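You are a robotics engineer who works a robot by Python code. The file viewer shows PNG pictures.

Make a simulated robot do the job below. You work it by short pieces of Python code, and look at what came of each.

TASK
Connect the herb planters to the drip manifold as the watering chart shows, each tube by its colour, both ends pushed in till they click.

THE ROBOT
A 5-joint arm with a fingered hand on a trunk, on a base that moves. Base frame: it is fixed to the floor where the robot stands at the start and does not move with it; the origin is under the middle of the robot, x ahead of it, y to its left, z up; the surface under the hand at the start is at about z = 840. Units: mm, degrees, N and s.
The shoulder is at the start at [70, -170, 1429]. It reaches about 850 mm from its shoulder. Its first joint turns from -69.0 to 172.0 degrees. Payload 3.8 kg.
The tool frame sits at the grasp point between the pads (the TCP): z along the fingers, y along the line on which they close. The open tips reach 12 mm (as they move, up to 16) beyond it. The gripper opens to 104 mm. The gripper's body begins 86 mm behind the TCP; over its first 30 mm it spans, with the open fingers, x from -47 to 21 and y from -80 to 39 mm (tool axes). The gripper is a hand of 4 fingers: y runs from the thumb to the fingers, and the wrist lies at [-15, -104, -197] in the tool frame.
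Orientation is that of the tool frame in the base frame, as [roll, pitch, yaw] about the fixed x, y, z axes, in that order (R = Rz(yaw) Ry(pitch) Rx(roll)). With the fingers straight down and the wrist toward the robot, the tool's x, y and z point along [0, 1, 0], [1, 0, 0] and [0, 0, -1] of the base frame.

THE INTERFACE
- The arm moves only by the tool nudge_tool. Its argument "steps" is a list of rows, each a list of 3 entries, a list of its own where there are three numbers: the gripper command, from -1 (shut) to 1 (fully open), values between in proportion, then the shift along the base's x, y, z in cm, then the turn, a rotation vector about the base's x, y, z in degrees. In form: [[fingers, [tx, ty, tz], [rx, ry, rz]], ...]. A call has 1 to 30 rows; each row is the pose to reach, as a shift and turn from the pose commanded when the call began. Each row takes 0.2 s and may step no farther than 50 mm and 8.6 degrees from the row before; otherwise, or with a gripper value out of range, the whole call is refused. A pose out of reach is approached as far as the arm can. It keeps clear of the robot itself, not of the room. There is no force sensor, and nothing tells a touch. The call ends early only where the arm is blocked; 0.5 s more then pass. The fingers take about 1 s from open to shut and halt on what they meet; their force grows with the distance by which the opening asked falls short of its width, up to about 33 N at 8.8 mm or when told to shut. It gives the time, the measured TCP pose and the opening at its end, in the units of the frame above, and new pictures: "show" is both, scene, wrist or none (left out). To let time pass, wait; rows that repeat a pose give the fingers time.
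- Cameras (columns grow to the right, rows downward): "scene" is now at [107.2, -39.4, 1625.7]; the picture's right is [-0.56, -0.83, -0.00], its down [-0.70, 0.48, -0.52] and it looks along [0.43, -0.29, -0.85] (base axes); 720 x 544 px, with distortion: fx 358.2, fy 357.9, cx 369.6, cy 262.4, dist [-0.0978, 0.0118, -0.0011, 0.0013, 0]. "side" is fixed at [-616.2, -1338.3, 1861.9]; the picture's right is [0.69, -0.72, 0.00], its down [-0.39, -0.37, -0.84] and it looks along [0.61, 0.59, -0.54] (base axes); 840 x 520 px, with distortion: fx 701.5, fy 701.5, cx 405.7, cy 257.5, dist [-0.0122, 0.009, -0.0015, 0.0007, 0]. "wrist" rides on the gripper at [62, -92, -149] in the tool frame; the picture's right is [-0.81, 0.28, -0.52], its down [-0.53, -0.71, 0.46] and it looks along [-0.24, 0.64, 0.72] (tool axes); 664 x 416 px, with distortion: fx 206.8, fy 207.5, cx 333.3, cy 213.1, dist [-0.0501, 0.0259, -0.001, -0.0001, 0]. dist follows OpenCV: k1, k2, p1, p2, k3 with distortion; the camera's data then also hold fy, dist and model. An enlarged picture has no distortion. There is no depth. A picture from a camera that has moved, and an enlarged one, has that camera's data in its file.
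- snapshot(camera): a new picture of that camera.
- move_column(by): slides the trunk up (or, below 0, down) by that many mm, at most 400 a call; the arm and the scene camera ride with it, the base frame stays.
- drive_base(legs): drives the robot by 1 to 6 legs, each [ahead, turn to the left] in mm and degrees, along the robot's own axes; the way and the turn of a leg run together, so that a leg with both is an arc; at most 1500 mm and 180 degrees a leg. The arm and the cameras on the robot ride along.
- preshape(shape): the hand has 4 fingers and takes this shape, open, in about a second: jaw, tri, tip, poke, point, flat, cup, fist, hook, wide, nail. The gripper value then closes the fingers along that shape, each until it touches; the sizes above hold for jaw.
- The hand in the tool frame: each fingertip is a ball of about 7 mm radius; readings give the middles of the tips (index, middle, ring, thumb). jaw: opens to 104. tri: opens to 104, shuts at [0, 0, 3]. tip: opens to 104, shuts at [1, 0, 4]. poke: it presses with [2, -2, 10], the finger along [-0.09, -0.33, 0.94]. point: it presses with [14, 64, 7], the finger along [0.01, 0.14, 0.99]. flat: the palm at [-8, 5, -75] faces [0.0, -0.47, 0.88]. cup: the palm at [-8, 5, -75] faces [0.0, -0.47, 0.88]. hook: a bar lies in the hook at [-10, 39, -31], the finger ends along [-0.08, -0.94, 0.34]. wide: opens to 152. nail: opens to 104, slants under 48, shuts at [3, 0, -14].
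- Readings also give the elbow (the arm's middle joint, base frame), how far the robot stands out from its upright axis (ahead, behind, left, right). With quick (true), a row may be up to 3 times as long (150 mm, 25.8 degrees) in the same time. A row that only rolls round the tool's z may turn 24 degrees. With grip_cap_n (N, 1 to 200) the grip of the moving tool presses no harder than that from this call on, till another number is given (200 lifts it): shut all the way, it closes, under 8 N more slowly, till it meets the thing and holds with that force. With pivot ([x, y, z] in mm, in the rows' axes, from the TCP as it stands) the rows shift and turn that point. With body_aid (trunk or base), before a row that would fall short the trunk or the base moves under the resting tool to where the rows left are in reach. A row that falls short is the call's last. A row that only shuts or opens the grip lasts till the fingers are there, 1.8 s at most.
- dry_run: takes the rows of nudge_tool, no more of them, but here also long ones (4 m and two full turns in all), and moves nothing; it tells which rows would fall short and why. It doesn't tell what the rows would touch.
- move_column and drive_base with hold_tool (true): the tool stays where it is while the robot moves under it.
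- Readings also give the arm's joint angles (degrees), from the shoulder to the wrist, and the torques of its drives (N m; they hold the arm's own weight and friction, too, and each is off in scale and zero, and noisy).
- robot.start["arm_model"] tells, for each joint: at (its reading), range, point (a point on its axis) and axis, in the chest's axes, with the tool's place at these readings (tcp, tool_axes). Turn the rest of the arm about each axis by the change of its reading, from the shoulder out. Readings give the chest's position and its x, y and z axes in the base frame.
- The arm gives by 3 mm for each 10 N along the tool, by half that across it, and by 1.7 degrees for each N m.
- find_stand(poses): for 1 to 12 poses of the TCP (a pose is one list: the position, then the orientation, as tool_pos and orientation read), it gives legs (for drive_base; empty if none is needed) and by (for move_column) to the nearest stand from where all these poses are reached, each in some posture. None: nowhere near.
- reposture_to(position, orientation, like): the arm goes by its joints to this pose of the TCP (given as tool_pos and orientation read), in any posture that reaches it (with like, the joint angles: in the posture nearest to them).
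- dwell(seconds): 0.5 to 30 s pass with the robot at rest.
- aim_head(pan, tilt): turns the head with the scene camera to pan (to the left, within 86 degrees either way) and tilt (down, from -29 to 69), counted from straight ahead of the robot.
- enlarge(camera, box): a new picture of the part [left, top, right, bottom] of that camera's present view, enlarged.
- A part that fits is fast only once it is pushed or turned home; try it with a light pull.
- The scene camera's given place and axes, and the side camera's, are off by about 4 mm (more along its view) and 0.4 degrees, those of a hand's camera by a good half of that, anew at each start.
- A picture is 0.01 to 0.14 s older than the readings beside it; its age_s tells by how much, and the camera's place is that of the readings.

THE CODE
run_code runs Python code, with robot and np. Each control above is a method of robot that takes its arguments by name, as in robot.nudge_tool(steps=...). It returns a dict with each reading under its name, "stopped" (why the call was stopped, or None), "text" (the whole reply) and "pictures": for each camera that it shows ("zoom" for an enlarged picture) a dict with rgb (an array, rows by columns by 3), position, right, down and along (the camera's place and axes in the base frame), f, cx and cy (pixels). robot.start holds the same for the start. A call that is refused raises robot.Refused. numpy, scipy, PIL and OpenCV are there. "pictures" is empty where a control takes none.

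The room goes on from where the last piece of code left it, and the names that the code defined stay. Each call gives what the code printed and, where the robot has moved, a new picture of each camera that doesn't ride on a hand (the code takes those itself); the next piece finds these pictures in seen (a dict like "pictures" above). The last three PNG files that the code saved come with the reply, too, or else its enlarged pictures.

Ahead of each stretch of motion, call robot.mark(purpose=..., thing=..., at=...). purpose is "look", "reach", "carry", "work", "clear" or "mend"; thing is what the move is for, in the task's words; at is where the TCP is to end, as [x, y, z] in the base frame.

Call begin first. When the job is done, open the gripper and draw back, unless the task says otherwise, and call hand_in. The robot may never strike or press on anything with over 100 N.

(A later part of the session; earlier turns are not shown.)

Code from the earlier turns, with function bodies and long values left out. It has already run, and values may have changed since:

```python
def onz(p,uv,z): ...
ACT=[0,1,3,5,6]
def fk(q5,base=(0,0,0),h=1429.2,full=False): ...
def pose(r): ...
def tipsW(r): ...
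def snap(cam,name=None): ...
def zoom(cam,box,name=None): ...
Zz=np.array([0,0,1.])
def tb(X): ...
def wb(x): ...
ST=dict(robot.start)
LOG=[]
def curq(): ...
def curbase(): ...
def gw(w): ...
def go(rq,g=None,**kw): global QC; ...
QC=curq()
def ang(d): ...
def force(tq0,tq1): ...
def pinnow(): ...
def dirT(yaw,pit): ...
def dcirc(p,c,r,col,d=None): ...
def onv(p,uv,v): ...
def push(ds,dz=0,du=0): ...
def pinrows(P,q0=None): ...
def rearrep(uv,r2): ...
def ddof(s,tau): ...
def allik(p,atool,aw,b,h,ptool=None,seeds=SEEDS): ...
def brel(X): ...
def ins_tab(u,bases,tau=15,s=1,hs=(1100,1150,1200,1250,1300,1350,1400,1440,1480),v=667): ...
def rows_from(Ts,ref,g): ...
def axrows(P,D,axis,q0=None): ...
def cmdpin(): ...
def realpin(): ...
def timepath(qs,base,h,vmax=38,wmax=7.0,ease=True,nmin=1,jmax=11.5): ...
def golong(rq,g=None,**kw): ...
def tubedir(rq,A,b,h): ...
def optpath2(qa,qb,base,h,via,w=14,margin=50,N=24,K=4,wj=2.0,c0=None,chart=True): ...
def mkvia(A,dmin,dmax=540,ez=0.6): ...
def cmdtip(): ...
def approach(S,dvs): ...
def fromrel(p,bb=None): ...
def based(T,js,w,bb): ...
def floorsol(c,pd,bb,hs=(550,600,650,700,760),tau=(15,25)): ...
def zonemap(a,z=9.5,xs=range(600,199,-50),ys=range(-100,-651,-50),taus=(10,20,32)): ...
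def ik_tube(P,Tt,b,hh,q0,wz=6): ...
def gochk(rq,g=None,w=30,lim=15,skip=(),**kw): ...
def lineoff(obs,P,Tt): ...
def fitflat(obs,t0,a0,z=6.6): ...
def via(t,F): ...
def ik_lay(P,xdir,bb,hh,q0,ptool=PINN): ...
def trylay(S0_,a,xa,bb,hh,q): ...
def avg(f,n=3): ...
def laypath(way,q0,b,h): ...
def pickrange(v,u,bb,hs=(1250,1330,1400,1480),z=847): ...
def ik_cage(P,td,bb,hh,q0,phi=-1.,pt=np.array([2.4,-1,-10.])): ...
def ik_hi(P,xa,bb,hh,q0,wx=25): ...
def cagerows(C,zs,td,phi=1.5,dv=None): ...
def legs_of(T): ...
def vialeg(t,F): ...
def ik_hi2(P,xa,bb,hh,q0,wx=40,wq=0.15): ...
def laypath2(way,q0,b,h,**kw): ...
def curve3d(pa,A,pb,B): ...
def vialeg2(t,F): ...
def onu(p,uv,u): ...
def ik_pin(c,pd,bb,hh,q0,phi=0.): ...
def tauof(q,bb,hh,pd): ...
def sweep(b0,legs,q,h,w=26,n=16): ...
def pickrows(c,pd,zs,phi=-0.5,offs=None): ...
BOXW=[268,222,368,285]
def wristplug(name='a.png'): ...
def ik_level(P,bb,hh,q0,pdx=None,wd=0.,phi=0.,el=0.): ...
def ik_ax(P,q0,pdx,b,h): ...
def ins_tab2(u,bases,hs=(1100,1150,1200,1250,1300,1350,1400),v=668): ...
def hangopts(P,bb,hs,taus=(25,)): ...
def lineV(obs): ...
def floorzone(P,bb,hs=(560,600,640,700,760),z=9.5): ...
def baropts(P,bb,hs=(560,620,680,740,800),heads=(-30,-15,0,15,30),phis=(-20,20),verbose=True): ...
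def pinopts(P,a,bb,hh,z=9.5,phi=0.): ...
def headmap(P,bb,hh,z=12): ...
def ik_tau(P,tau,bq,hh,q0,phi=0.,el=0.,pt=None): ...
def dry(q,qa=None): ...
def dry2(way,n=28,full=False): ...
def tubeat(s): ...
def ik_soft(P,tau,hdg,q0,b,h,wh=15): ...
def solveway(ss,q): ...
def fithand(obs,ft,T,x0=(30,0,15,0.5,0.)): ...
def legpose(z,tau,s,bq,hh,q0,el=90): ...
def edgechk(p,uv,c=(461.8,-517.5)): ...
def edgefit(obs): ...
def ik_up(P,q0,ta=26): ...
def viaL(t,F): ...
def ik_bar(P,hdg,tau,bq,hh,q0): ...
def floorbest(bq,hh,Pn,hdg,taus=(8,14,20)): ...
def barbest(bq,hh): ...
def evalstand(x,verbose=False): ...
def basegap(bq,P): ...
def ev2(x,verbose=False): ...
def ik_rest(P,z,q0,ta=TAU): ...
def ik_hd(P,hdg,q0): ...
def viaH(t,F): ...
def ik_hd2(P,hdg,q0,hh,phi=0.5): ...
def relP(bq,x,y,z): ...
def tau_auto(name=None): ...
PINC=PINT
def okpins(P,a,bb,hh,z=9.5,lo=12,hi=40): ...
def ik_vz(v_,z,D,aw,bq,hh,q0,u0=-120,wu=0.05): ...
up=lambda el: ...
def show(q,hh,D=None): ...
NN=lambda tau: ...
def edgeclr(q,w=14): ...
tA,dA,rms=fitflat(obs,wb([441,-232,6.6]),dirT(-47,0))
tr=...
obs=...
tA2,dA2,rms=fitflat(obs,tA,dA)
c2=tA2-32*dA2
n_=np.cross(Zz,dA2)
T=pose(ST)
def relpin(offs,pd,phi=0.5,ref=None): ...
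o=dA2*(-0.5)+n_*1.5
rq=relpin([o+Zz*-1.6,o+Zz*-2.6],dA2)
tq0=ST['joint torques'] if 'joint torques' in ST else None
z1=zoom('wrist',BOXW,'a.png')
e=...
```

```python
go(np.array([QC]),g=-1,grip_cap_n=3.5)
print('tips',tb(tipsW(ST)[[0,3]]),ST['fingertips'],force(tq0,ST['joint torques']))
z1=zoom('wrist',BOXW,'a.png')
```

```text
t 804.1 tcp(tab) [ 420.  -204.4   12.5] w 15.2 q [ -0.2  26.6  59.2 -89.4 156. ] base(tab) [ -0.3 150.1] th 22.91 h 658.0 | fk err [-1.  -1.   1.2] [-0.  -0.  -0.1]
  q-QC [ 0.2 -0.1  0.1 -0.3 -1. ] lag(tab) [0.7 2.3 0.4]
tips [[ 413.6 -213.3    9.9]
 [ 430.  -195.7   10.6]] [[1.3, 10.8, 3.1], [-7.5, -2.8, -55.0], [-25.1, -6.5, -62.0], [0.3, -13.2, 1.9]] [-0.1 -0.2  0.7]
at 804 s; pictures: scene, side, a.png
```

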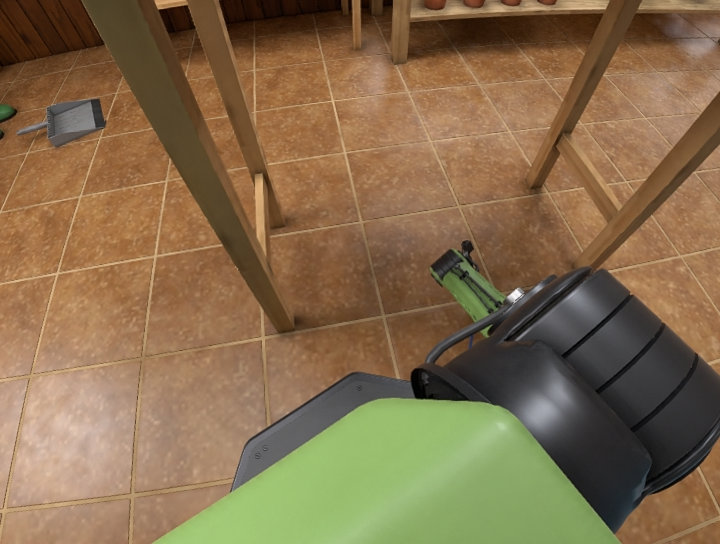

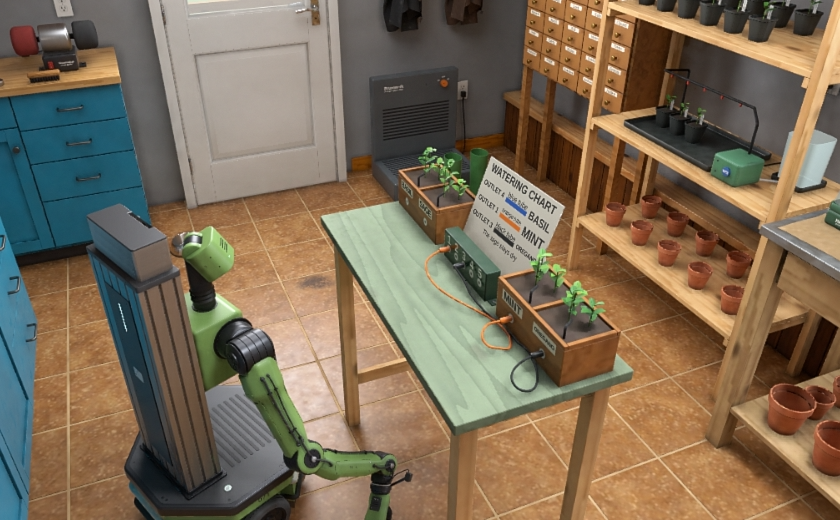

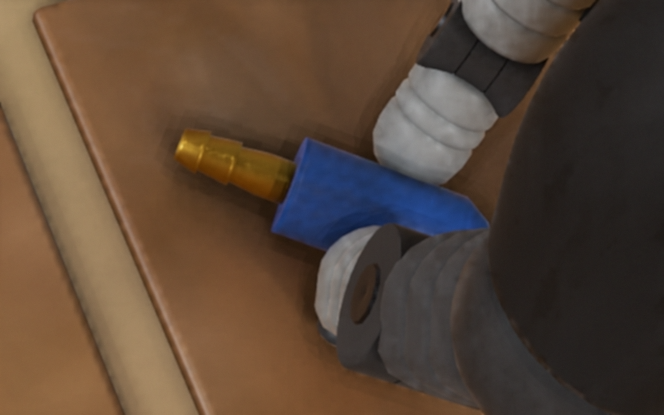

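```python
last=None
for e in LOG:
    if e.get('shape')=='tip' or 'tip' in str(e.get('shape')):
        f=np.array(e['fingertips']);s=f[0,1]-f[3,1]
        key=(e['width'],tuple(f[0]),tuple(f[3]))
        if s<31 and key!=last: print(e['time_s'],'w',e['width'],'sep %.1f'%s,f[0],f[3],'mid',f[1],'z',e['tool_pos'][2])
        last=key
print(ST['text'])
```

```text
123.2 w 22.9 sep 19.6 [ 4.9  3.9 -0.4] [ -1.  -15.7   0.8] mid [ -8.6  -3.7 -53.3] z 11.3
124.7 w 0.1 sep 13.5 [0.9 8.  4. ] [ 0.5 -5.5  3.7] mid [ -8.2  -3.3 -47. ] z 64.9
143.7 w 7.9 sep 21.7 [ 1.  10.2  3.5] [  0.8 -11.5   2.6] mid [ -8.8  -3.5 -51.1] z 14.1
146.0 w 5.2 sep 24.7 [ 1.  12.9  6.1] [ -0.1 -11.8   3.4] mid [ -8.1  -4.1 -46.7] z 13.8
147.9 w 8.2 sep 23.0 [ 1.2 10.4  4.3] [  0.5 -12.6   3.1] mid [ -9.2  -2.4 -54. ] z 30.7
150.7 w 6.0 sep 23.0 [ 1.2 10.4  4.3] [  0.5 -12.6   3.1] mid [ -9.2  -2.4 -54. ] z 230.2
155.4 w 6.8 sep 23.0 [ 1.2 10.4  4.3] [  0.5 -12.6   3.1] mid [ -9.2  -2.4 -54. ] z 568.7
175.0 w 7.7 sep 23.0 [ 1.2 10.4  4.3] [  0.5 -12.6   3.1] mid [ -9.2  -2.4 -54. ] z 886.1
191.7 w 7.8 sep 23.0 [ 1.2 10.4  4.3] [  0.5 -12.6   3.1] mid [ -9.2  -2.4 -54. ] z 885.1
195.1 w 5.4 sep 21.4 [ 1.  11.4  5.2] [ -0.8 -10.    2.2] mid [ -8.7  -3.1 -57.2] z 886.1
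197.2 w 5.2 sep 22.3 [ 1.  11.4  5.2] [ -1.4 -10.9   2.7] mid [ -8.9  -2.2 -58.6] z 885.0
201.7 w 5.6 sep 19.9 [1.4 8.5 4.5] [  0.6 -11.4   2.1] mid [ -9.1  -2.9 -55. ] z 878.9
202.9 w 5.3 sep 20.8 [1.2 9.1 4.7] [ -2.5 -11.7   1.8] mid [ -9.4  -3.  -59.5] z 877.9
203.8 w 4.4 sep 19.4 [1.2 9.1 4.7] [ -2.1 -10.3   1.9] mid [ -9.   -2.4 -58.1] z 878.9
205.5 w 5.1 sep 19.4 [1.2 9.1 4.7] [  2.1 -10.3   1.5] mid [ -9.   -2.4 -58.1] z 878.7
221.3 w 11.8 sep 23.0 [1.  8.9 2.9] [ -0.7 -14.1   2. ] mid [ -8.9  -3.2 -51.5] z 473.5
224.7 w 10.7 sep 23.1 [2.  9.  3.9] [ -0.7 -14.1   2. ] mid [ -7.7  -1.1 -59.7] z 718.4
234.8 w 10.6 sep 22.8 [2.  9.  3.9] [ -0.8 -13.8   2.5] mid [ -7.7  -1.1 -59.7] z 884.3
236.4 w 8.1 sep 21.4 [2.  9.  3.9] [ -2.2 -12.4   2.1] mid [ -7.7  -1.1 -59.7] z 884.3
237.5 w 8.0 sep 20.7 [2.  9.  3.9] [  0.5 -11.7   2.6] mid [ -7.7  -1.1 -59.7] z 883.4
257.9 w 0.2 sep 16.2 [1.8 7.5 4.7] [ 0.  -8.7  4. ] mid [ -9.3  -3.4 -48.1] z 51.1
262.5 w 0.2 sep 14.3 [6.9 4.8 4.6] [ 5.2 -9.5  4.9] mid [ -8.3  -1.7 -58.3] z 215.2
277.1 w 14.8 sep 22.9 [2.2 7.7 2.8] [ -0.6 -15.2   2.3] mid [ -8.   -2.  -54.9] z 12.4
279.1 w 7.3 sep 24.4 [1.2 9.7 4.3] [  0.  -14.7   3.2] mid [ -8.7  -2.9 -53.9] z 50.8
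284.2 w 0.2 sep 9.5 [1.4 3.8 4.2] [-0.8 -5.7  4.1] mid [ -8.7  -2.9 -53.9] z 449.5
287.1 w 0.2 sep 11.7 [1.4 3.8 4.2] [-2.3 -7.9  3.6] mid [ -8.6  -2.9 -53.1] z 546.0
292.2 w 0.2 sep 11.1 [2.1 3.2 4.5] [-2.3 -7.9  3.6] mid [ -8.2  -4.1 -47. ] z 943.0
302.7 w 0.2 sep 10.9 [2.  1.9 4. ] [-2.4 -9.   4.5] mid [ -9.   -4.1 -47.2] z 556.2
315.0 w 9.8 sep 23.0 [0.8 8.7 2.5] [ -2.  -14.3   3.1] mid [ -8.2  -4.1 -53.3] z 12.9
317.1 w 7.9 sep 23.9 [ 1.5 11.1  4.5] [ -0.2 -12.8   3.4] mid [ -7.4  -2.5 -55.2] z 82.7
319.4 w 8.2 sep 23.7 [ 1.5 11.1  4.5] [ -0.7 -12.6   2.8] mid [ -8.3  -2.9 -55.7] z 153.4
324.5 w 0.1 sep 10.1 [1.6 4.1 4.9] [-1.6 -6.   2.7] mid [ -8.2  -3.3 -54.6] z 548.1
559.3 w 20.1 sep 23.9 [0.4 9.7 2.1] [  1.5 -14.2   2.1] mid [ -9.2  -4.5 -50.7] z 11.0
560.6 w 15.5 sep 23.9 [ 0.9 12.8  2.6] [  1.9 -11.1   2. ] mid [ -7.7  -2.8 -56.6] z 12.6
562.1 w 14.1 sep 23.6 [ 1.7 11.9  2.7] [  1.5 -11.7   1.4] mid [ -7.5  -3.7 -54.1] z 37.4
565.8 w 0.1 sep 13.4 [0.9 6.6 3.3] [-0.6 -6.8  2.6] mid [ -9.1  -3.4 -47.5] z 33.9
572.0 w 10.7 sep 22.8 [ 1.4 10.8  3.8] [  0.1 -12.    2.5] mid [ -8.6  -4.3 -51.4] z 12.5
573.9 w 8.8 sep 22.8 [ 1.4 10.8  3.8] [  0.6 -12.    3. ] mid [ -7.6  -3.3 -55.4] z 17.5
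574.9 w 8.5 sep 22.8 [ 1.4 10.8  3.8] [ -0.4 -12.    2.7] mid [ -7.6  -3.3 -55.4] z 14.7
578.8 w 8.3 sep 24.7 [ 1.4 10.8  3.8] [  1.  -13.9   2.8] mid [ -8.2  -2.6 -51.8] z 13.2
580.3 w 8.6 sep 23.1 [ 1.4 10.8  3.8] [  0.4 -12.3   3.4] mid [ -7.2  -3.2 -55.6] z 54.7
583.0 w 6.8 sep 23.2 [ 1.2 10.9  5.1] [  0.4 -12.3   3.4] mid [ -7.8  -3.2 -57.4] z 217.1
587.9 w 7.0 sep 24.7 [ 0.8 12.   3.9] [  0.1 -12.7   2.5] mid [ -7.8  -3.2 -57.4] z 617.3
595.1 w 6.0 sep 24.7 [ 0.8 12.   3.9] [  0.1 -12.7   2.5] mid [ -6.9  -3.4 -56.1] z 906.6
602.8 w 8.1 sep 24.0 [ 0.8 12.   3.9] [ -0.3 -12.    3.6] mid [ -9.1  -3.  -55.6] z 883.2
612.1 w 6.9 sep 22.3 [ 0.8 11.7  4.9] [ -0.6 -10.6   2.7] mid [ -8.5  -1.5 -57. ] z 882.3
616.2 w 6.0 sep 20.7 [ 0.9 11.1  3.4] [-3.7 -9.6  2.1] mid [ -8.4  -1.2 -58.5] z 883.6
617.3 w 6.0 sep 20.3 [ 0.9 11.1  3.4] [-6.3 -9.2  2.1] mid [ -8.4  -1.2 -58.5] z 883.6
619.3 w 5.9 sep 21.1 [ 2.5 10.9  4.6] [ -2.7 -10.2   1.8] mid [ -8.4  -1.2 -58.5] z 884.7
657.5 w 8.1 sep 22.4 [1.3 9.  4.9] [ -0.4 -13.4   2.7] mid [ -9.4  -3.  -52.9] z 469.8
660.3 w 7.1 sep 23.5 [ 0.5 10.1  4.3] [ -0.4 -13.4   2.7] mid [ -8.2  -3.5 -57.9] z 676.8
664.6 w 6.8 sep 22.4 [1.4 9.  3.6] [ -0.4 -13.4   2.7] mid [ -8.2  -1.9 -59.8] z 889.5
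668.5 w 8.0 sep 22.4 [1.4 9.  3.6] [ -0.4 -13.4   2.7] mid [ -8.2  -1.9 -59.8] z 881.9
671.1 w 8.0 sep 24.1 [ 0.9 10.8  4.8] [ -0.8 -13.3   2.3] mid [ -8.2  -1.9 -59.8] z 882.3
672.9 w 6.1 sep 19.9 [1.5 9.2 3.9] [ -5.9 -10.7   1.7] mid [ -8.2  -1.9 -59.8] z 882.0
674.1 w 6.2 sep 19.9 [0.8 9.5 4. ] [ -7.3 -10.4   0.6] mid [ -8.2  -1.9 -59.8] z 883.8
675.0 w 6.4 sep 20.9 [ 0.9 10.9  5.4] [ -5.4 -10.    0.6] mid [ -8.2  -1.9 -59.8] z 884.5
676.2 w 6.4 sep 21.3 [ 0.7 11.1  3.9] [ -3.1 -10.2   2.2] mid [ -8.2  -1.9 -59.8] z 883.5
677.2 w 6.4 sep 21.2 [ 1.1 10.7  4.1] [ -5.2 -10.5   1.6] mid [ -8.2  -1.9 -59.8] z 883.1
682.8 w 9.3 sep 23.0 [ 1.6 10.4  3.9] [  0.2 -12.6   2.8] mid [ -7.9  -3.2 -49.1] z 882.0
684.2 w 7.8 sep 21.5 [ 0.3 11.   4.3] [ -2.3 -10.5   1.9] mid [ -7.6  -2.5 -58.8] z 882.3
685.3 w 7.8 sep 21.7 [ 0.3 11.   4.3] [  0.8 -10.7   1.8] mid [ -7.6  -2.5 -58.8] z 882.1
686.2 w 7.7 sep 22.8 [ 2.  11.3  4.5] [  2.  -11.5   2. ] mid [ -7.6  -2.5 -58.8] z 881.5
687.4 w 7.6 sep 22.8 [ 1.2 11.7  3.9] [ -2.6 -11.1   2.5] mid [ -7.6  -2.5 -58.8] z 882.3
707.5 w 4.5 sep 23.6 [ 0.9 11.   5.3] [  0.  -12.6   3.2] mid [ -7.7  -2.6 -51.4] z 13.3
710.7 w 4.5 sep 22.7 [ 1.3 10.1  5.2] [  0.  -12.6   3.2] mid [ -8.1  -2.5 -52.9] z 16.1
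711.8 w 2.6 sep 23.2 [ 1.3 10.1  5.2] [ -1.2 -13.1   3.7] mid [ -7.6  -3.3 -51.6] z 15.0
712.5 w 2.2 sep 23.2 [ 1.3 10.1  5.2] [ -1.2 -13.1   3.7] mid [ -7.5  -2.1 -49.6] z 13.7
717.2 w 0.4 sep 22.1 [0.9 9.  5.1] [ -0.4 -13.1   3.6] mid [ -8.1  -3.2 -53.2] z 548.9
720.1 w 0.4 sep 20.0 [1.8 6.9 5.5] [ -0.4 -13.1   3.6] mid [ -7.9  -2.7 -51.6] z 548.6
737.8 w 3.0 sep 22.5 [ 0.4 11.9  3.8] [  0.2 -10.6   4.1] mid [ -8.4  -3.1 -50.8] z 13.6
741.6 w 2.8 sep 23.3 [ 1.  12.7  4.6] [ -0.1 -10.6   4.1] mid [ -8.3  -3.  -52.9] z 14.2
748.6 w 4.2 sep 22.9 [ 0.7 13.1  4.2] [ 1.  -9.8  4.1] mid [ -8.4  -2.8 -53.1] z 16.5
749.7 w 4.3 sep 23.4 [-0.1 13.6  3.3] [ 1.  -9.8  4.1] mid [ -8.5  -4.1 -50.7] z 13.3
752.2 w 2.0 sep 22.7 [ 0.6 13.6  5.1] [ 0.2 -9.1  4.1] mid [ -8.2  -3.2 -55.7] z 66.5
754.2 w 2.0 sep 22.6 [ 0.6 13.6  5.1] [ 1.  -9.   4.5] mid [ -8.2  -3.2 -55.7] z 80.3
758.4 w 2.8 sep 22.3 [ 0.6 13.6  5.1] [-0.7 -8.7  4.4] mid [ -8.2  -3.2 -55.7] z 409.3
762.1 w 2.0 sep 22.6 [ 0.6 13.6  5.1] [-0.6 -9.   4.1] mid [ -8.2  -3.2 -55.7] z 671.7
766.6 w 2.9 sep 22.2 [ 0.6 13.6  5.1] [ 0.2 -8.6  2.9] mid [ -7.7  -3.3 -57.8] z 672.2
777.5 w 3.9 sep 23.2 [ 0.2 14.5  4. ] [ 0.4 -8.7  4.5] mid [ -7.7  -2.  -57.6] z 672.6
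782.4 w 2.2 sep 16.7 [ 0.4 12.2  3.9] [-1.6 -4.5  3.3] mid [ -7.7  -2.  -57.6] z 809.5
803.2 w 20.3 sep 24.8 [ 0.9 12.3  2.3] [  1.4 -12.5   1.6] mid [ -9.3  -3.4 -49.7] z 13.3
804.1 w 15.2 sep 24.0 [ 1.3 10.8  3.1] [  0.3 -13.2   1.9] mid [ -7.5  -2.8 -55. ] z 12.5
time_s: 804.1
tool_pos: [303.7, -354.9, 12.5]
orientation: [179.3, -13.0, -69.3]
width: 15.2
shape: tip
fingertips: [[1.3, 10.8, 3.1], [-7.5, -2.8, -55.0], [-25.1, -6.5, -62.0], [0.3, -13.2, 1.9]]
joint angles: [-0.2, 26.6, 0.0, 59.2, 0.0, -89.4, 156.0]
joint torques: [3.76, 10.01, -0.06, 2.07, 0.08, -0.37, 0.02]
elbow: [157.1, -184.8, 353.8]
joints allow a turn about the tool's z of: [0.0, 0.0]
trunk travel left (down, up): [-110.0, 830.0]
robot x, y, heading: [57.2, 140.4, -0.7]
stands out: [376.0, 272.0, 309.0, 510.0]
chest position: [59.6, 137.8, 658.0]
chest axes: [[0.9999, -0.0103, 0.0001], [0.0103, 0.9999, -0.0001], [-0.0001, 0.0001, 1.0]]
head pan, tilt: [-34.2, 58.4]
at 804 s; pictures: none, as the robot has not moved
```

```python
obs=[(z1,'tip',(180,146)),(z1,'front',(288,184)),(z1,'side',(305,138)),(z1,'side',(460,193)),(z1,'side',(273,231)),(z1,'side',(325,250))]
t_,d_=fithand(obs,ST['fingertips'],pose(ST),x0=(30,0,12,0.25,0.))
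tA3,dA3,rms=fitflat(obs,tA,dA);print(tb(tA3),ang(dA3),rms)
def fkpin(e):
    c=e['chest position'];a=e['chest axes'][0];T=fk(np.array(e['joint angles'])[ACT],(c[0],c[1],np.degrees(np.arctan2(a[1],a[0]))),c[2]);return T,(T[:3,3]+T[:3,:3]@PINC)[2]
for e in LOG:
    if e['time_s'] in (143.7,277.1,315.0,559.3,560.6,572.0,706.2,707.5,735.9,737.8,802.3,803.2,804.1):
        T,z=fkpin(e);T2=pose(e);print(e['time_s'],'w',e['width'],'fkpin z %.1f readpin z %.1f'%(z,(T2[:3,3]+T2[:3,:3]@PINC)[2]),'tau %.0f phi %.1f'%(np.degrees(np.arcsin(T[2,0])),np.degrees(np.arcsin(T[2,1]))))
```

```text
tau 23.3 yaw 0.9 behind tip 33.1 shallow by 3.34 rms 0.03
[ 445.8 -225.8    6.6] -41.16589311133064 0.13932798455213147
143.7 w 7.9 fkpin z 9.5 readpin z 10.7 tau 15 phi -0.0
277.1 w 14.8 fkpin z 8.9 readpin z 9.1 tau 20 phi 1.1
315.0 w 9.8 fkpin z 8.3 readpin z 9.4 tau 12 phi -0.1
559.3 w 20.1 fkpin z 8.5 readpin z 7.9 tau 23 phi 0.1
560.6 w 15.5 fkpin z 6.5 readpin z 9.4 tau 22 phi 0.1
572.0 w 10.7 fkpin z 10.0 readpin z 9.5 tau 27 phi 0.4
706.2 w 18.6 fkpin z 9.8 readpin z 10.1 tau 30 phi 0.5
707.5 w 4.5 fkpin z 10.0 readpin z 10.4 tau 30 phi 0.4
735.9 w 22.5 fkpin z 9.7 readpin z 9.6 tau 20 phi 1.2
737.8 w 3.0 fkpin z 10.6 readpin z 10.3 tau 20 phi 0.8
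802.3 w 25.3 fkpin z 12.3 readpin z 12.1 tau 13 phi 0.8
803.2 w 20.3 fkpin z 9.9 readpin z 9.8 tau 13 phi 0.7
804.1 w 15.2 fkpin z 10.2 readpin z 9.0 tau 13 phi 0.7
at 804 s; pictures: none, as the robot has not moved
```

```python
robot.mark(purpose='mend',thing='blue tube plug',at=(pose(ST)[:3,3]+[0,0,1]).round().tolist())
rq=relpin([Zz*0.9,Zz*0.9],dA2)
go(rq,g=gw(24))
print('tips',tb(tipsW(ST)[[0,3]]),ST['fingertips'],fkpin(LOG[-1])[1])
z1=zoom('wrist',BOXW,'a.png')
```

```text
t 805.3 tcp(tab) [ 418.9 -206.4   14.1] w 22.2 q [ -0.3  26.6  59.3 -89.5 156. ] base(tab) [ -0.1 150. ] th 22.91 h 657.9 | fk err [ 0.1  0.4 -0.5] [-0.   0.1 -0.1]
  q-QC [ 0.2 -0.1 -0.2 -0.2 -1.1] lag(tab) [-0.2  2.2 -0.4]
tips [[ 406.9 -219.9   10.8]
 [ 432.6 -193.6   11.1]] [[0.5, 18.0, 3.7], [-8.2, -3.1, -53.3], [-25.4, -6.6, -58.6], [-0.3, -18.7, 2.8]] 10.141436389741255
at 805 s; pictures: scene, side, a.png
```

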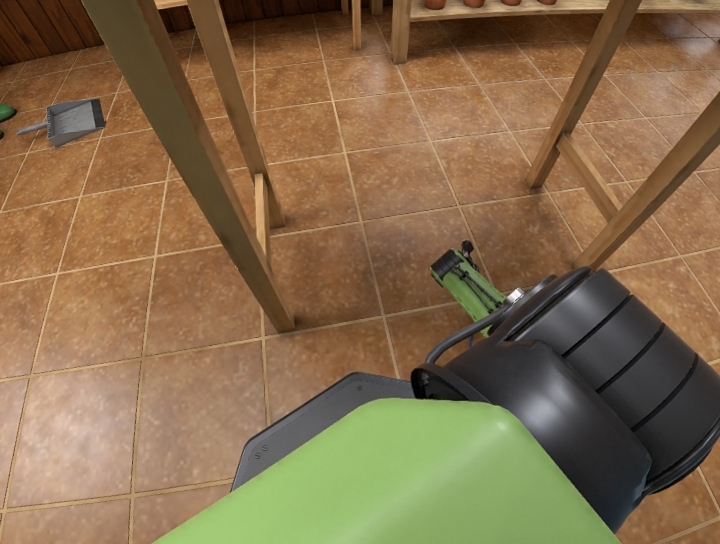

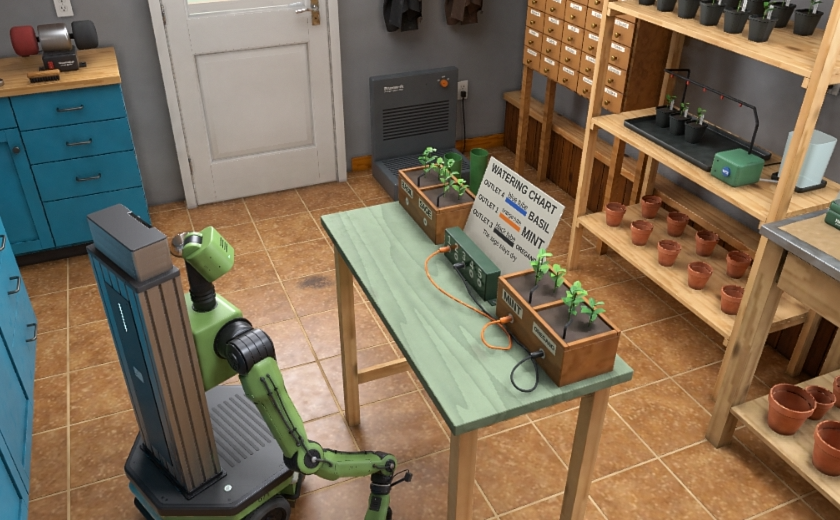

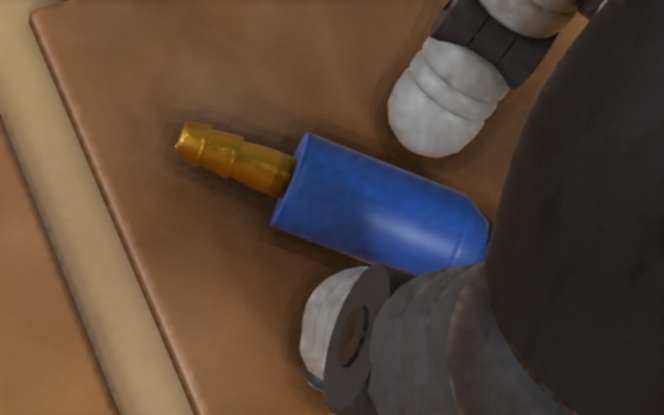

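```python
obs=[(z1,'tip',(181,141)),(z1,'front',(288,180)),(z1,'side',(305,133)),(z1,'side',(460,194)),(z1,'side',(272,226)),(z1,'side',(410,273))]
tA3,dA3,rms=fitflat(obs,tA,dA);e=tA3-32*dA3-pinnow();print(tb(tA3),ang(dA3),rms,'along',e@dA3,'lat',e@np.cross(Zz,dA3))
robot.mark(purpose='reach',thing='blue tube plug',at=pose(ST)[:3,3].round().tolist())
go(np.array([QC]),g=-1,grip_cap_n=3.5)
print('tips',tb(tipsW(ST)[[0,3]]),ST['fingertips'],force(tq0,ST['joint torques']),fkpin(LOG[-1])[1])
z1=zoom('wrist',BOXW,'a.png')
```

```text
[ 444.9 -226.5    6.6] -41.84443827163005 0.2495213044685936 along -0.08738266448676862 lat 2.01403322041108
t 806.6 tcp(tab) [ 418.9 -206.4   13.9] w 9.1 q [ -0.3  26.6  59.3 -89.5 156. ] base(tab) [ -0.1 150. ] th 22.91 h 657.9 | fk err [ 0.1  0.4 -0.3] [-0.   0.1 -0.1]
  q-QC [ 0.2 -0.1 -0.2 -0.2 -1.1] lag(tab) [-0.2  2.2 -0.4]
tips [[ 412.8 -215.    10.2]
 [ 428.2 -198.7   10.9]] [[1.0, 10.4, 4.2], [-7.7, -4.2, -50.6], [-25.1, -7.1, -59.6], [0.3, -12.0, 3.0]] [-0.  -0.5 -1.5] 10.141436389741255
at 807 s; pictures: scene, side, a.png
```

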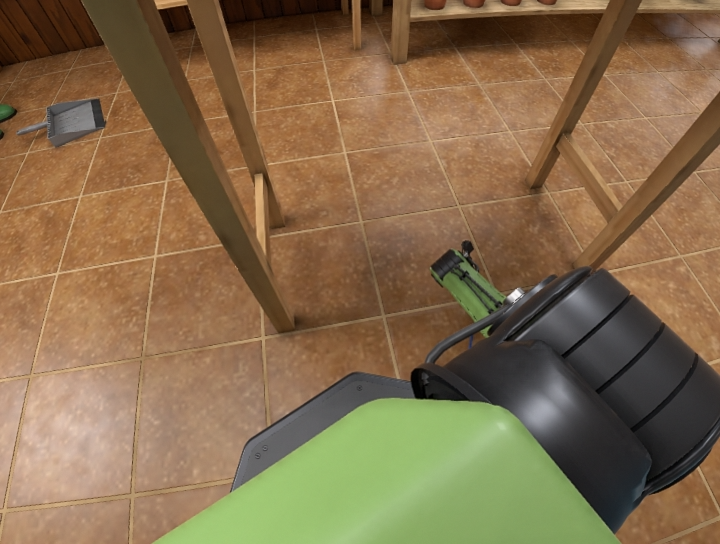

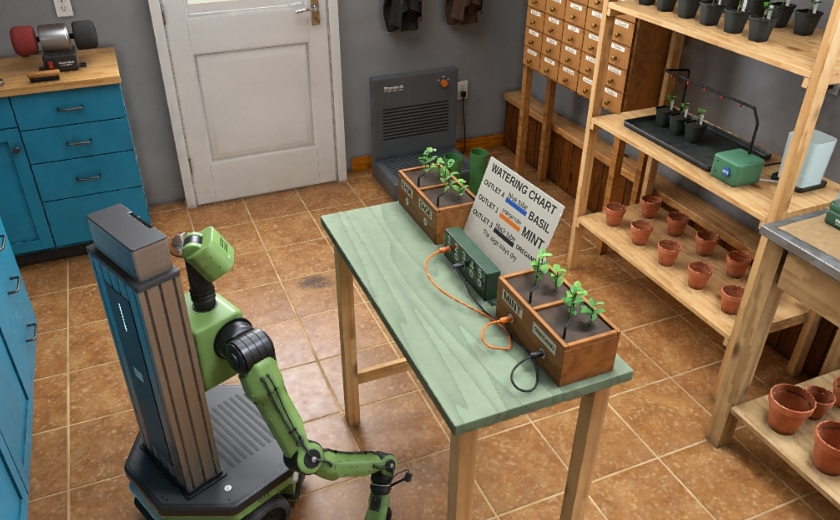

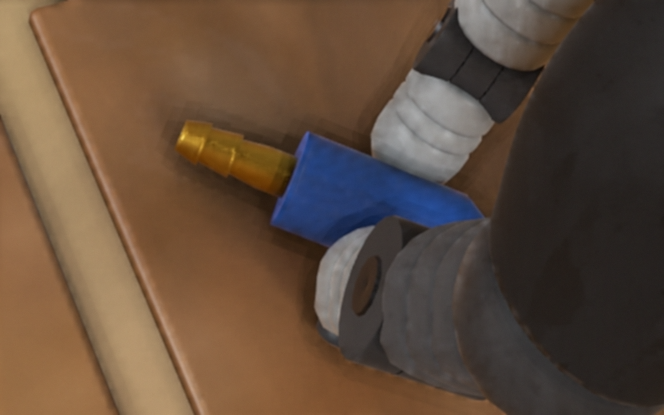

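```python
p0=cmdpin();print(tb(p0),tb(pinnow()))
lag=pinnow()-p0
tgt=wb([331,-276,0])-lag;tgt[2]=p0[2]
ss=np.array([0.02,0.14,0.38,0.64,0.86,0.98,1,1]);zs=np.array([4,8,9,9,8,5,1.5,0.2])
hd=ang(dA2)+(-37-ang(dA2))*ss
rq=relpin([(tgt-p0)*s+Zz*z for s,z in zip(ss,zs)],np.array([dirT(a,0) for a in hd]))
print(rq.round());b,h=curbase();print([round(based(*fk(q,b,h,True),14,b)[0].min()) for q in rq])
robot.mark(purpose='mend',thing='blue tube plug, to seat it deeper in the pinch',at=(tgt+[0,0,3]).round().tolist())
go(rq)
print('tips',tb(tipsW(ST)[[0,3]]),ST['fingertips'],fkpin(LOG[-1])[1])
z1=zoom('wrist',BOXW,'a.png');z2=zoom('wrist',[240,185,400,285],'b.png')
```

```text
[ 420.8 -208.6   10.6] [ 420.5 -206.9   10.5]
[[ -2.  27.  62. -90. 158.]
 [ -5.  28.  66. -90. 159.]
 [-11.  29.  71. -88. 160.]
 [-17.  31.  74. -85. 161.]
 [-22.  32.  76. -82. 162.]
 [-24.  32.  76. -80. 163.]
 [-24.  32.  75. -79. 162.]
 [-24.  32.  75. -79. 162.]]
[41, 35, 29, 30, 29, 31, 30, 30]
t 808.5 tcp(tab) [ 329.6 -275.3   13.8] w 7.0 q [-23.5  31.7  75.1 -79.2 161. ] base(tab) [ -0.3 150. ] th 22.91 h 658.0 | fk err [-0.7 -0.2  1. ] [-0.1 -0.1 -0. ]
  q-QC [ 0.2 -0.1  0.2 -0.7 -0.9] lag(tab) [-0.1  1.6  0.7]
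tips [[ 325.2 -285.    10.3]
 [ 338.  -267.3   11.6]] [[1.0, 10.4, 4.2], [-7.9, -4.0, -53.6], [-24.5, -6.0, -61.2], [1.3, -11.5, 2.5]] 11.528113453103888
at 809 s; pictures: scene, side, a.png, b.png
```

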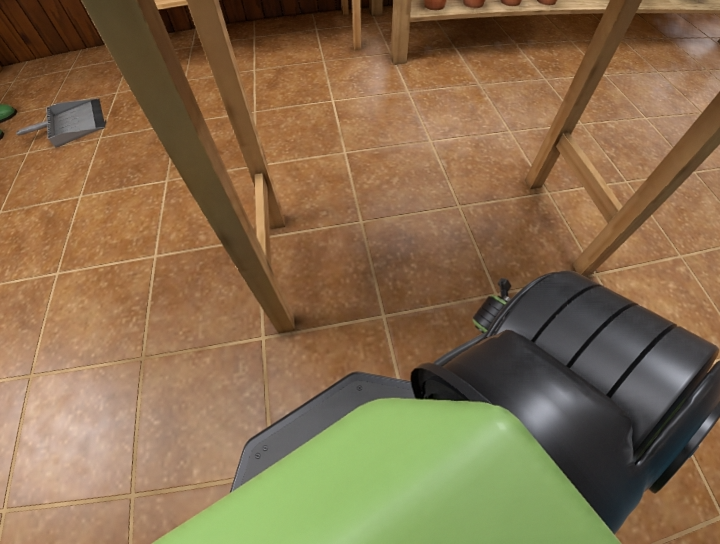

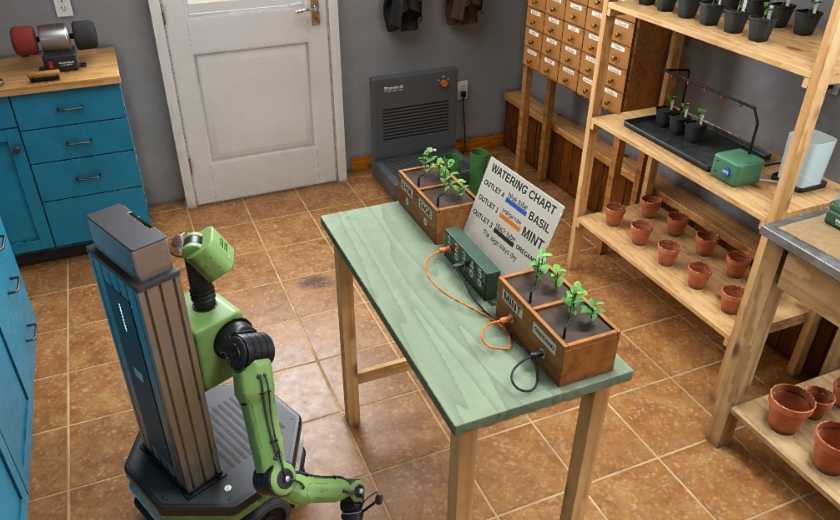

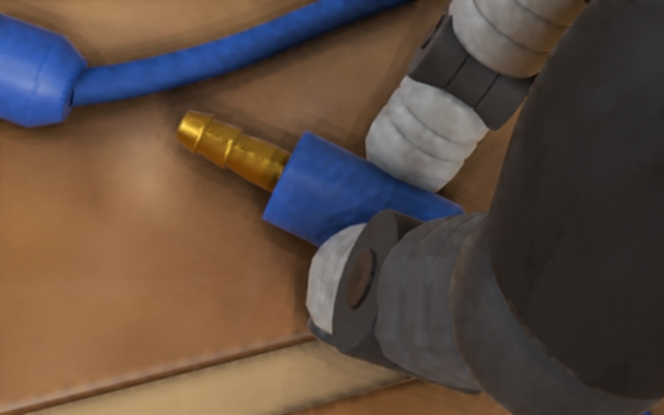

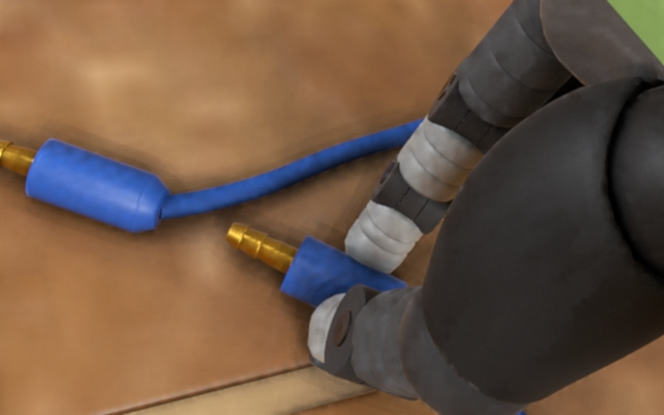

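```python
tr2=np.array([tb(onz(z2,uv,2.6)) for uv in [(170,206),(210,200),(250,189),(290,175),(330,157),(370,144),(410,134)]]);print(tr2[:,:2].round(1))
tr1=np.array([tb(onz(z1,uv,2.6)) for uv in [(80,86),(150,76),(210,61),(270,39),(330,13)]]);print(tr1[:,:2].round(1))
print('earlier',tr[:,:2].round(1).tolist())
obs=[(z1,'tip',(184,127)),(z1,'front',(282,174)),(z1,'side',(306,131)),(z1,'side',(365,157)),(z1,'side',(264,219)),(z1,'side',(316,246))]
t_,d_=fithand(obs,ST['fingertips'],pose(ST),x0=(30,0,12,0.25,0.))
tA3,dA3,rms=fitflat(obs,wb([356,-295,6.6]),dirT(-35,0));e=tA3-32*dA3-pinnow();print(tb(tA3),ang(dA3),rms,'along',e@dA3,'lat',e@np.cross(Zz,dA3))
print('pin',tb(pinnow()),'hand hdg',ang(np.cross(pose(ST)[:3,1],-Zz)),'tau flat',np.degrees(np.arcsin(pose(ST)[2,0])))
oB=[(z2,'front',(34,168)),(z2,'side',(52,139)),(z2,'side',(150,172)),(z2,'side',(28,197)),(z2,'side',(130,230))]
tB,dB,rms=fitflat(oB,wb([408,-328,6.6]),dirT(-36,0));print(tb(tB),ang(dB),rms)
```

```text
[[ 367.2 -307.7]
 [ 358.1 -307.6]
 [ 348.4 -308.8]
 [ 337.9 -310.8]
 [ 326.5 -314.2]
 [ 314.8 -316.2]
 [ 302.9 -317.5]]
[[ 368.2 -307.8]
 [ 358.2 -307.5]
 [ 349.1 -308.4]
 [ 339.2 -310.5]
 [ 328.6 -313.4]]
earlier [[368.4, -304.3], [359.0, -304.4], [348.6, -305.6], [333.1, -309.6], [318.8, -313.0], [301.2, -315.6], [284.8, -319.7], [274.5, -319.4], [265.1, -317.4]]
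tau 22.2 yaw 6.5 behind tip 33.4 shallow by 6.57 rms 0.20
[ 356.8 -296.5    6.6] -41.10060413850945 0.2330237376045619 along 0.33570059777784395 lat 1.2433305811796798
pin [ 331.6 -276.2   11. ] hand hdg -36.50572344727005 tau flat 17.800000000000004
[ 407.5 -329.4    6.6] -32.52868398902432 0.14542028450044106
at 809 s; pictures: none, as the robot has not moved
```

```python
p0=cmdpin();lag=pinnow()-p0;print(tb(lag))
dh=dirT(-33,0)
X=wb([325,-314.3,0]);tgt=X+1.5*dh-lag-np.cross(Zz,dh)*0.6;tgt[2]=p0[2]
ss=np.array([0.02,0.25,0.7,1,1,1,1]);zs=np.array([7,12,12,10,6,3.5,2.6])
hd=-37+(-31+37)*ss
rq=relpin([(tgt-p0)*s+Zz*z for s,z in zip(ss,zs)],np.array([dirT(a,0) for a in hd]))
print(rq[-1].round())
go(rq)
print('tips',tb(tipsW(ST)[[0,3]]),ST['fingertips'],fkpin(LOG[-1])[1],force(tq0,ST['joint torques']))
z1=zoom('wrist',BOXW,'a.png');z2=zoom('wrist',[240,185,400,285],'b.png')
```

```text
[0.5 1.5 0.1]
[-28.  35.  73. -70. 161.]
t 810.8 tcp(tab) [ 322.8 -315.6   17.2] w 0.0 q [-28.   35.1  73.5 -70.5 159.5] base(tab) [ -0.1 150. ] th 22.91 h 657.9 | fk err [ 1.1  0.5 -0.6] [-0.1 -0.  -0. ]
  q-QC [ 0.2 -0.1  0.2 -0.6 -1.1] lag(tab) [ 0.1  2.4 -0. ]
tips [[ 323.9 -321.1   15. ]
 [ 326.7 -310.8   14.7]] [[2.8, 4.2, 3.4], [-8.7, -4.1, -51.6], [-25.0, -7.6, -59.6], [0.1, -6.1, 2.6]] 13.325705146695194 [2.1 1.4 0.9]
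at 811 s; pictures: scene, side, a.png, b.png
```

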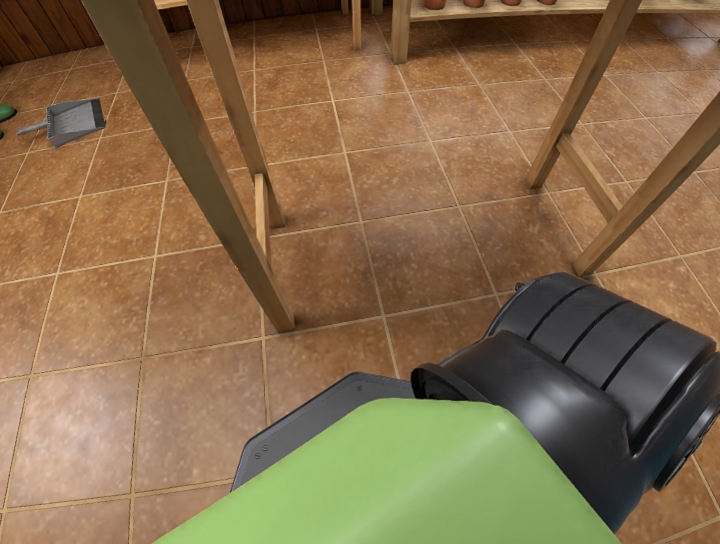

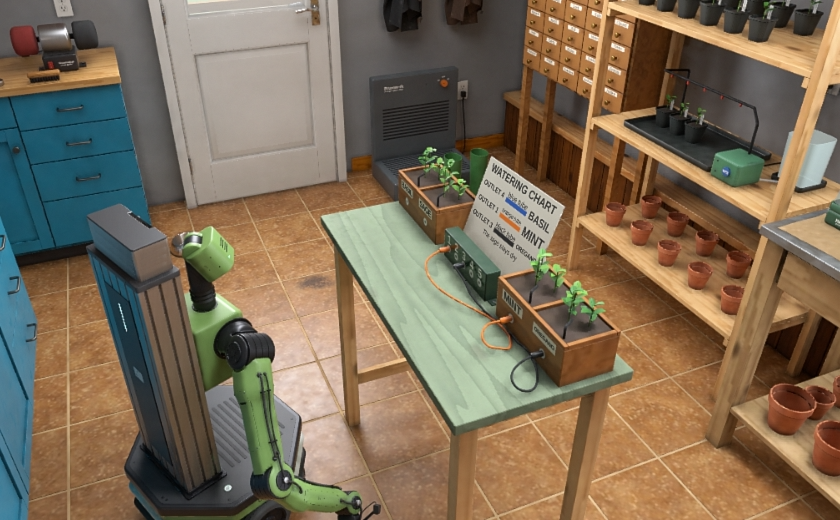

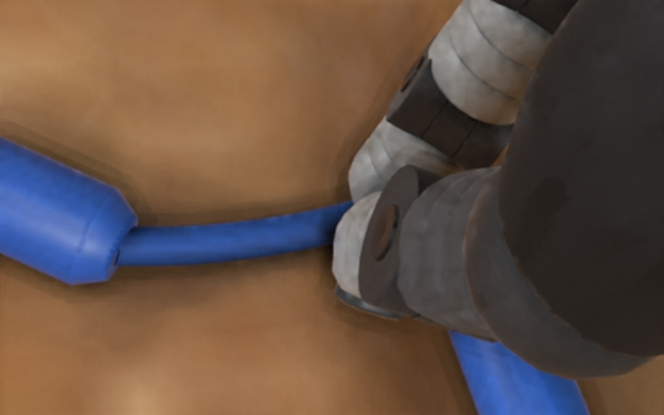

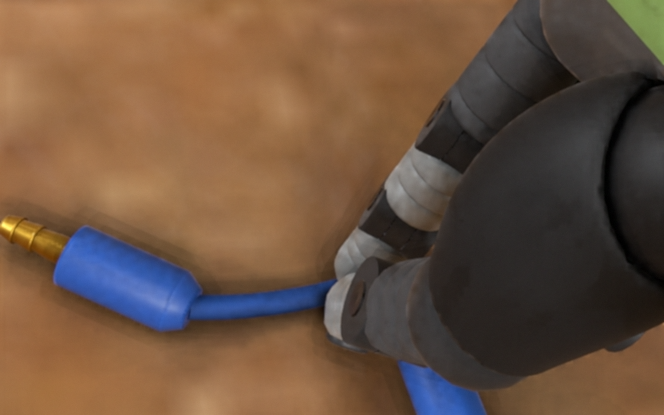

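```python
p=snap('wrist','a.png');z2=zoom('wrist',[290,225,440,319],'b.png')
```

```text
at 811 s; pictures: a.png, b.png
```

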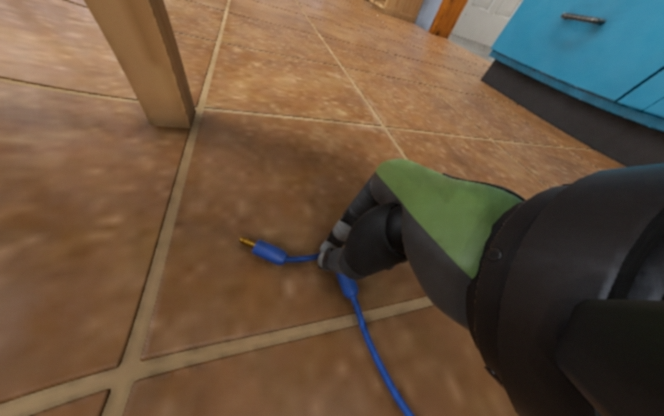

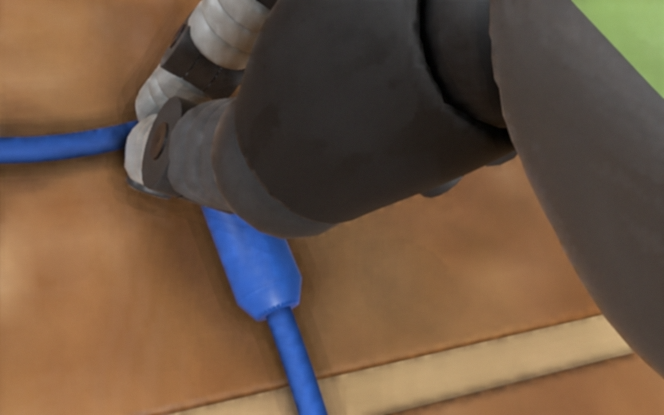

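```python
for e in LOG:
    if 'nail' in str(e.get('shape')): print(e['time_s'],e['shape'],'w',e['width'],e['fingertips'][0],e['fingertips'][3],'tcp',tb(np.array(e['tool_pos'])).round(),np.round(e['orientation']))
oA=[(z2,'rear',(276,308)),(z2,'side',(205,212)),(z2,'side',(238,300)),(z2,'side',(287,240)),(z2,'side',(301,278))]
tA,dA,rms=fitflat(oA,wb([322,-310,6.6]),dirT(-85,0));print(tb(tA),ang(dA),rms)
print([tb(onz(p,uv,2.6))[:2].round().tolist() for uv in [(355,300),(362,322),(372,350),(385,375),(400,400),(411,414)]])
```

```text
125.6 nail w 96.2 [0.1, 54.8, 3.4] [-0.1, -56.7, 2.3] tcp [ 159. -389.   65.] [180.  -8. -38.]
127.0 nail w 38.8 [2.2, 25.1, -14.3] [1.9, -21.5, -15.1] tcp [ 148. -387.   60.] [-180.    0.  -26.]
128.4 nail w 23.8 [2.5, 18.9, -13.9] [1.9, -20.4, -15.0] tcp [ 151. -385.  101.] [-178.   -9.  -27.]
130.1 nail w 23.8 [2.5, 18.9, -13.9] [1.9, -20.4, -15.0] tcp [ 149. -386.   -2.] [-178.   -9.  -27.]
131.1 nail w 25.0 [2.5, 18.9, -13.9] [1.7, -18.9, -15.1] tcp [ 150. -385.   -4.] [-179.   -8.  -27.]
133.0 nail w 9.0 [4.0, 8.0, -14.2] [3.4, -14.1, -16.2] tcp [ 150. -385.   -7.] [-178.   -8.  -27.]
135.3 nail w 5.3 [3.7, 9.0, -12.3] [2.1, -13.8, -14.9] tcp [ 213. -409.   -4.] [180. -18. -45.]
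136.8 nail w 30.2 [1.4, 21.6, -14.1] [2.2, -23.7, -15.0] tcp [ 213. -408.   -4.] [-180.  -18.  -45.]
138.0 nail w 30.1 [1.4, 21.6, -14.1] [2.2, -23.7, -15.0] tcp [ 213. -408.   51.] [180. -18. -45.]
332.1 nail w 95.7 [-0.1, 52.4, 4.1] [-0.3, -57.1, 2.3] tcp [ 348. -312.  549.] [176. -11. -10.]
334.7 nail w 25.8 [2.8, 17.7, -13.5] [2.1, -21.6, -16.4] tcp [ 586. -259.  421.] [-179.  -15.   19.]
339.9 nail w 25.3 [2.9, 20.0, -14.3] [3.5, -20.7, -15.6] tcp [ 586. -259.   25.] [-179.  -15.   19.]
341.1 nail w 25.3 [2.9, 20.0, -14.3] [3.5, -20.7, -15.6] tcp [ 588. -252.   -5.] [-177.  -15.   18.]
342.6 nail w 10.4 [2.9, 10.2, -13.9] [3.5, -13.7, -15.4] tcp [ 591. -253.   -7.] [-177.  -16.   18.]
344.2 nail w 9.2 [3.1, 10.9, -13.6] [2.2, -14.5, -15.1] tcp [ 592. -253.   43.] [-180.  -16.   19.]
346.9 nail w 8.4 [3.9, 10.5, -13.4] [3.0, -13.5, -15.6] tcp [ 344. -302.  150.] [178. -12.  -4.]
352.4 nail w 6.5 [4.6, 8.6, -12.6] [2.7, -12.9, -15.2] tcp [ 345. -303.  544.] [178. -12.  -4.]
358.0 nail w 0.0 [3.8, 4.2, -13.8] [2.2, -6.8, -15.3] tcp [ 344. -301.  940.] [177. -12.  -4.]
362.9 nail w 0.0 [3.8, 4.2, -13.8] [2.2, -6.8, -15.3] tcp [ 345. -302.  545.] [178. -12.  -4.]
365.8 nail w 20.9 [3.1, 18.2, -12.8] [3.3, -18.8, -14.9] tcp [ 347. -547.  425.] [174. -23. -45.]
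370.7 nail w 20.9 [3.1, 18.2, -12.8] [3.3, -18.8, -14.9] tcp [ 347. -547.   27.] [174. -23. -45.]
373.3 nail w 18.0 [2.7, 17.0, -14.5] [2.7, -17.9, -15.4] tcp [ 375. -555.   -5.] [-179.  -26.  -23.]
374.2 nail w 10.0 [3.3, 11.1, -13.3] [2.9, -12.5, -15.2] tcp [ 374. -557.   -5.] [-179.  -26.  -23.]
375.9 nail w 0.0 [4.8, 4.7, -13.2] [3.1, -9.7, -14.0] tcp [ 376. -558.   47.] [177. -26. -21.]
378.4 nail w 0.0 [4.8, 4.7, -13.2] [3.1, -9.7, -14.0] tcp [ 300. -334.  189.] [169.  -4.  -7.]
384.3 nail w 0.0 [4.8, 4.7, -13.2] [3.1, -9.7, -14.0] tcp [ 298. -334.  588.] [168.  -4.  -7.]
404.1 nail w 0.0 [4.8, 4.7, -13.2] [3.1, -9.7, -14.0] tcp [ 298. -336.  988.] [168.  -4.  -7.]
409.9 nail w 0.0 [4.8, 4.7, -13.2] [3.1, -8.6, -13.8] tcp [ 384.  -49. 1063.] [-174.    8.   81.]
413.9 nail w 0.0 [4.8, 4.7, -13.2] [3.1, -8.6, -13.8] tcp [ 491.   76. 1163.] [-170.  -32.   40.]
424.1 nail w 0.0 [4.8, 4.7, -13.2] [3.1, -8.6, -13.8] tcp [ 487. -282.  890.] [178.  -2.  22.]
432.5 nail w 0.0 [4.8, 4.7, -13.2] [3.1, -8.6, -13.8] tcp [ 521. -299.  844.] [179.  -2.  24.]
435.2 nail w 28.0 [2.3, 22.4, -13.9] [1.0, -21.7, -15.2] tcp [ 515. -274.  926.] [176.  -1.  26.]
440.5 nail w 20.1 [3.0, 17.5, -11.7] [1.4, -18.0, -14.7] tcp [ 199. -381.  755.] [-179.   -4.  -42.]
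442.0 nail w 20.1 [3.0, 17.5, -11.7] [1.4, -18.0, -14.7] tcp [ 304. -294.  755.] [-179.   -4.  -26.]
447.1 nail w 20.1 [3.0, 17.5, -11.7] [1.4, -18.0, -14.7] tcp [ 305. -294.  354.] [-179.   -4.  -26.]
451.1 nail w 20.1 [3.0, 17.5, -11.7] [1.4, -18.0, -14.7] tcp [ 303. -296.   44.] [-179.   -4.  -26.]
452.4 nail w 18.2 [3.0, 16.2, -12.1] [1.3, -16.7, -14.8] tcp [ 326. -301.   -5.] [179.   6. -26.]
453.9 nail w 0.0 [3.7, 4.3, -12.4] [2.2, -9.9, -14.2] tcp [ 324. -300.   -4.] [179.   6. -26.]
455.3 nail w 0.0 [3.7, 4.3, -12.4] [2.2, -9.9, -14.2] tcp [ 313. -301.   37.] [179.  -1. -26.]
460.3 nail w 0.0 [3.7, 4.3, -12.4] [2.2, -9.9, -14.2] tcp [ 315. -300.  437.] [178.  -1. -26.]
469.0 nail w 0.0 [3.7, 4.3, -12.4] [2.2, -9.9, -14.2] tcp [ 313. -301.  832.] [178.  -1. -26.]
480.5 nail w 0.0 [3.7, 4.3, -12.4] [2.2, -9.9, -14.2] tcp [ 396.    1. 1090.] [-173.    3.   62.]
484.5 nail w 0.0 [3.7, 4.3, -12.4] [1.5, -10.3, -14.4] tcp [ 524.  126. 1308.] [166. -10.  74.]
490.9 nail w 0.0 [3.7, 4.3, -12.4] [1.5, -10.3, -14.4] tcp [ 544. -251. 1019.] [177.  29.  58.]
500.6 nail w 0.0 [3.7, 4.3, -12.4] [1.5, -10.3, -14.4] tcp [ 452.   65. 1210.] [175.   7.  84.]
504.6 nail w 0.0 [3.7, 4.3, -12.4] [1.5, -10.3, -14.4] tcp [ 577.  120. 1309.] [-179.  -31.   38.]
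509.2 nail w 0.0 [3.7, 4.3, -12.4] [1.5, -10.3, -14.4] tcp [ 573.  -73. 1141.] [180.   1.  27.]
513.7 nail w 0.0 [3.7, 4.3, -12.4] [1.5, -10.3, -14.4] tcp [ 578. -242. 1034.] [176.  20.  26.]
518.6 nail w 0.0 [3.7, 4.3, -12.4] [1.5, -10.3, -14.4] tcp [ 600. -327.  996.] [176.  21.  18.]
522.4 nail w 0.0 [3.7, 4.3, -12.4] [1.5, -10.3, -14.4] tcp [ 582. -337. 1001.] [178.  16. -15.]
523.7 nail w 0.0 [3.7, 4.3, -12.4] [1.5, -10.3, -14.4] tcp [ 562. -360.  990.] [178.  20. -14.]
525.4 nail w 0.0 [3.7, 4.3, -12.4] [1.5, -10.3, -14.4] tcp [ 563. -361.  906.] [178.  20. -14.]
528.2 nail w 0.0 [3.7, 4.3, -12.4] [1.5, -10.3, -14.4] tcp [ 520. -393.  855.] [176.  21. -13.]
530.1 nail w 0.0 [3.7, 4.3, -12.4] [1.5, -10.3, -14.4] tcp [ 546. -386.  844.] [177.  16.  -7.]
532.0 nail w 26.9 [2.5, 19.7, -13.7] [1.6, -21.0, -14.8] tcp [ 530. -385.  902.] [177.  28. -11.]
[ 341.5 -309.3    6.6] -45.05874261607189 1.7058397649185977
[[309.0, -274.0], [309.0, -256.0], [307.0, -236.0], [303.0, -220.0], [298.0, -205.0], [293.0, -196.0]]
at 811 s; pictures: none, as the robot has not moved
```

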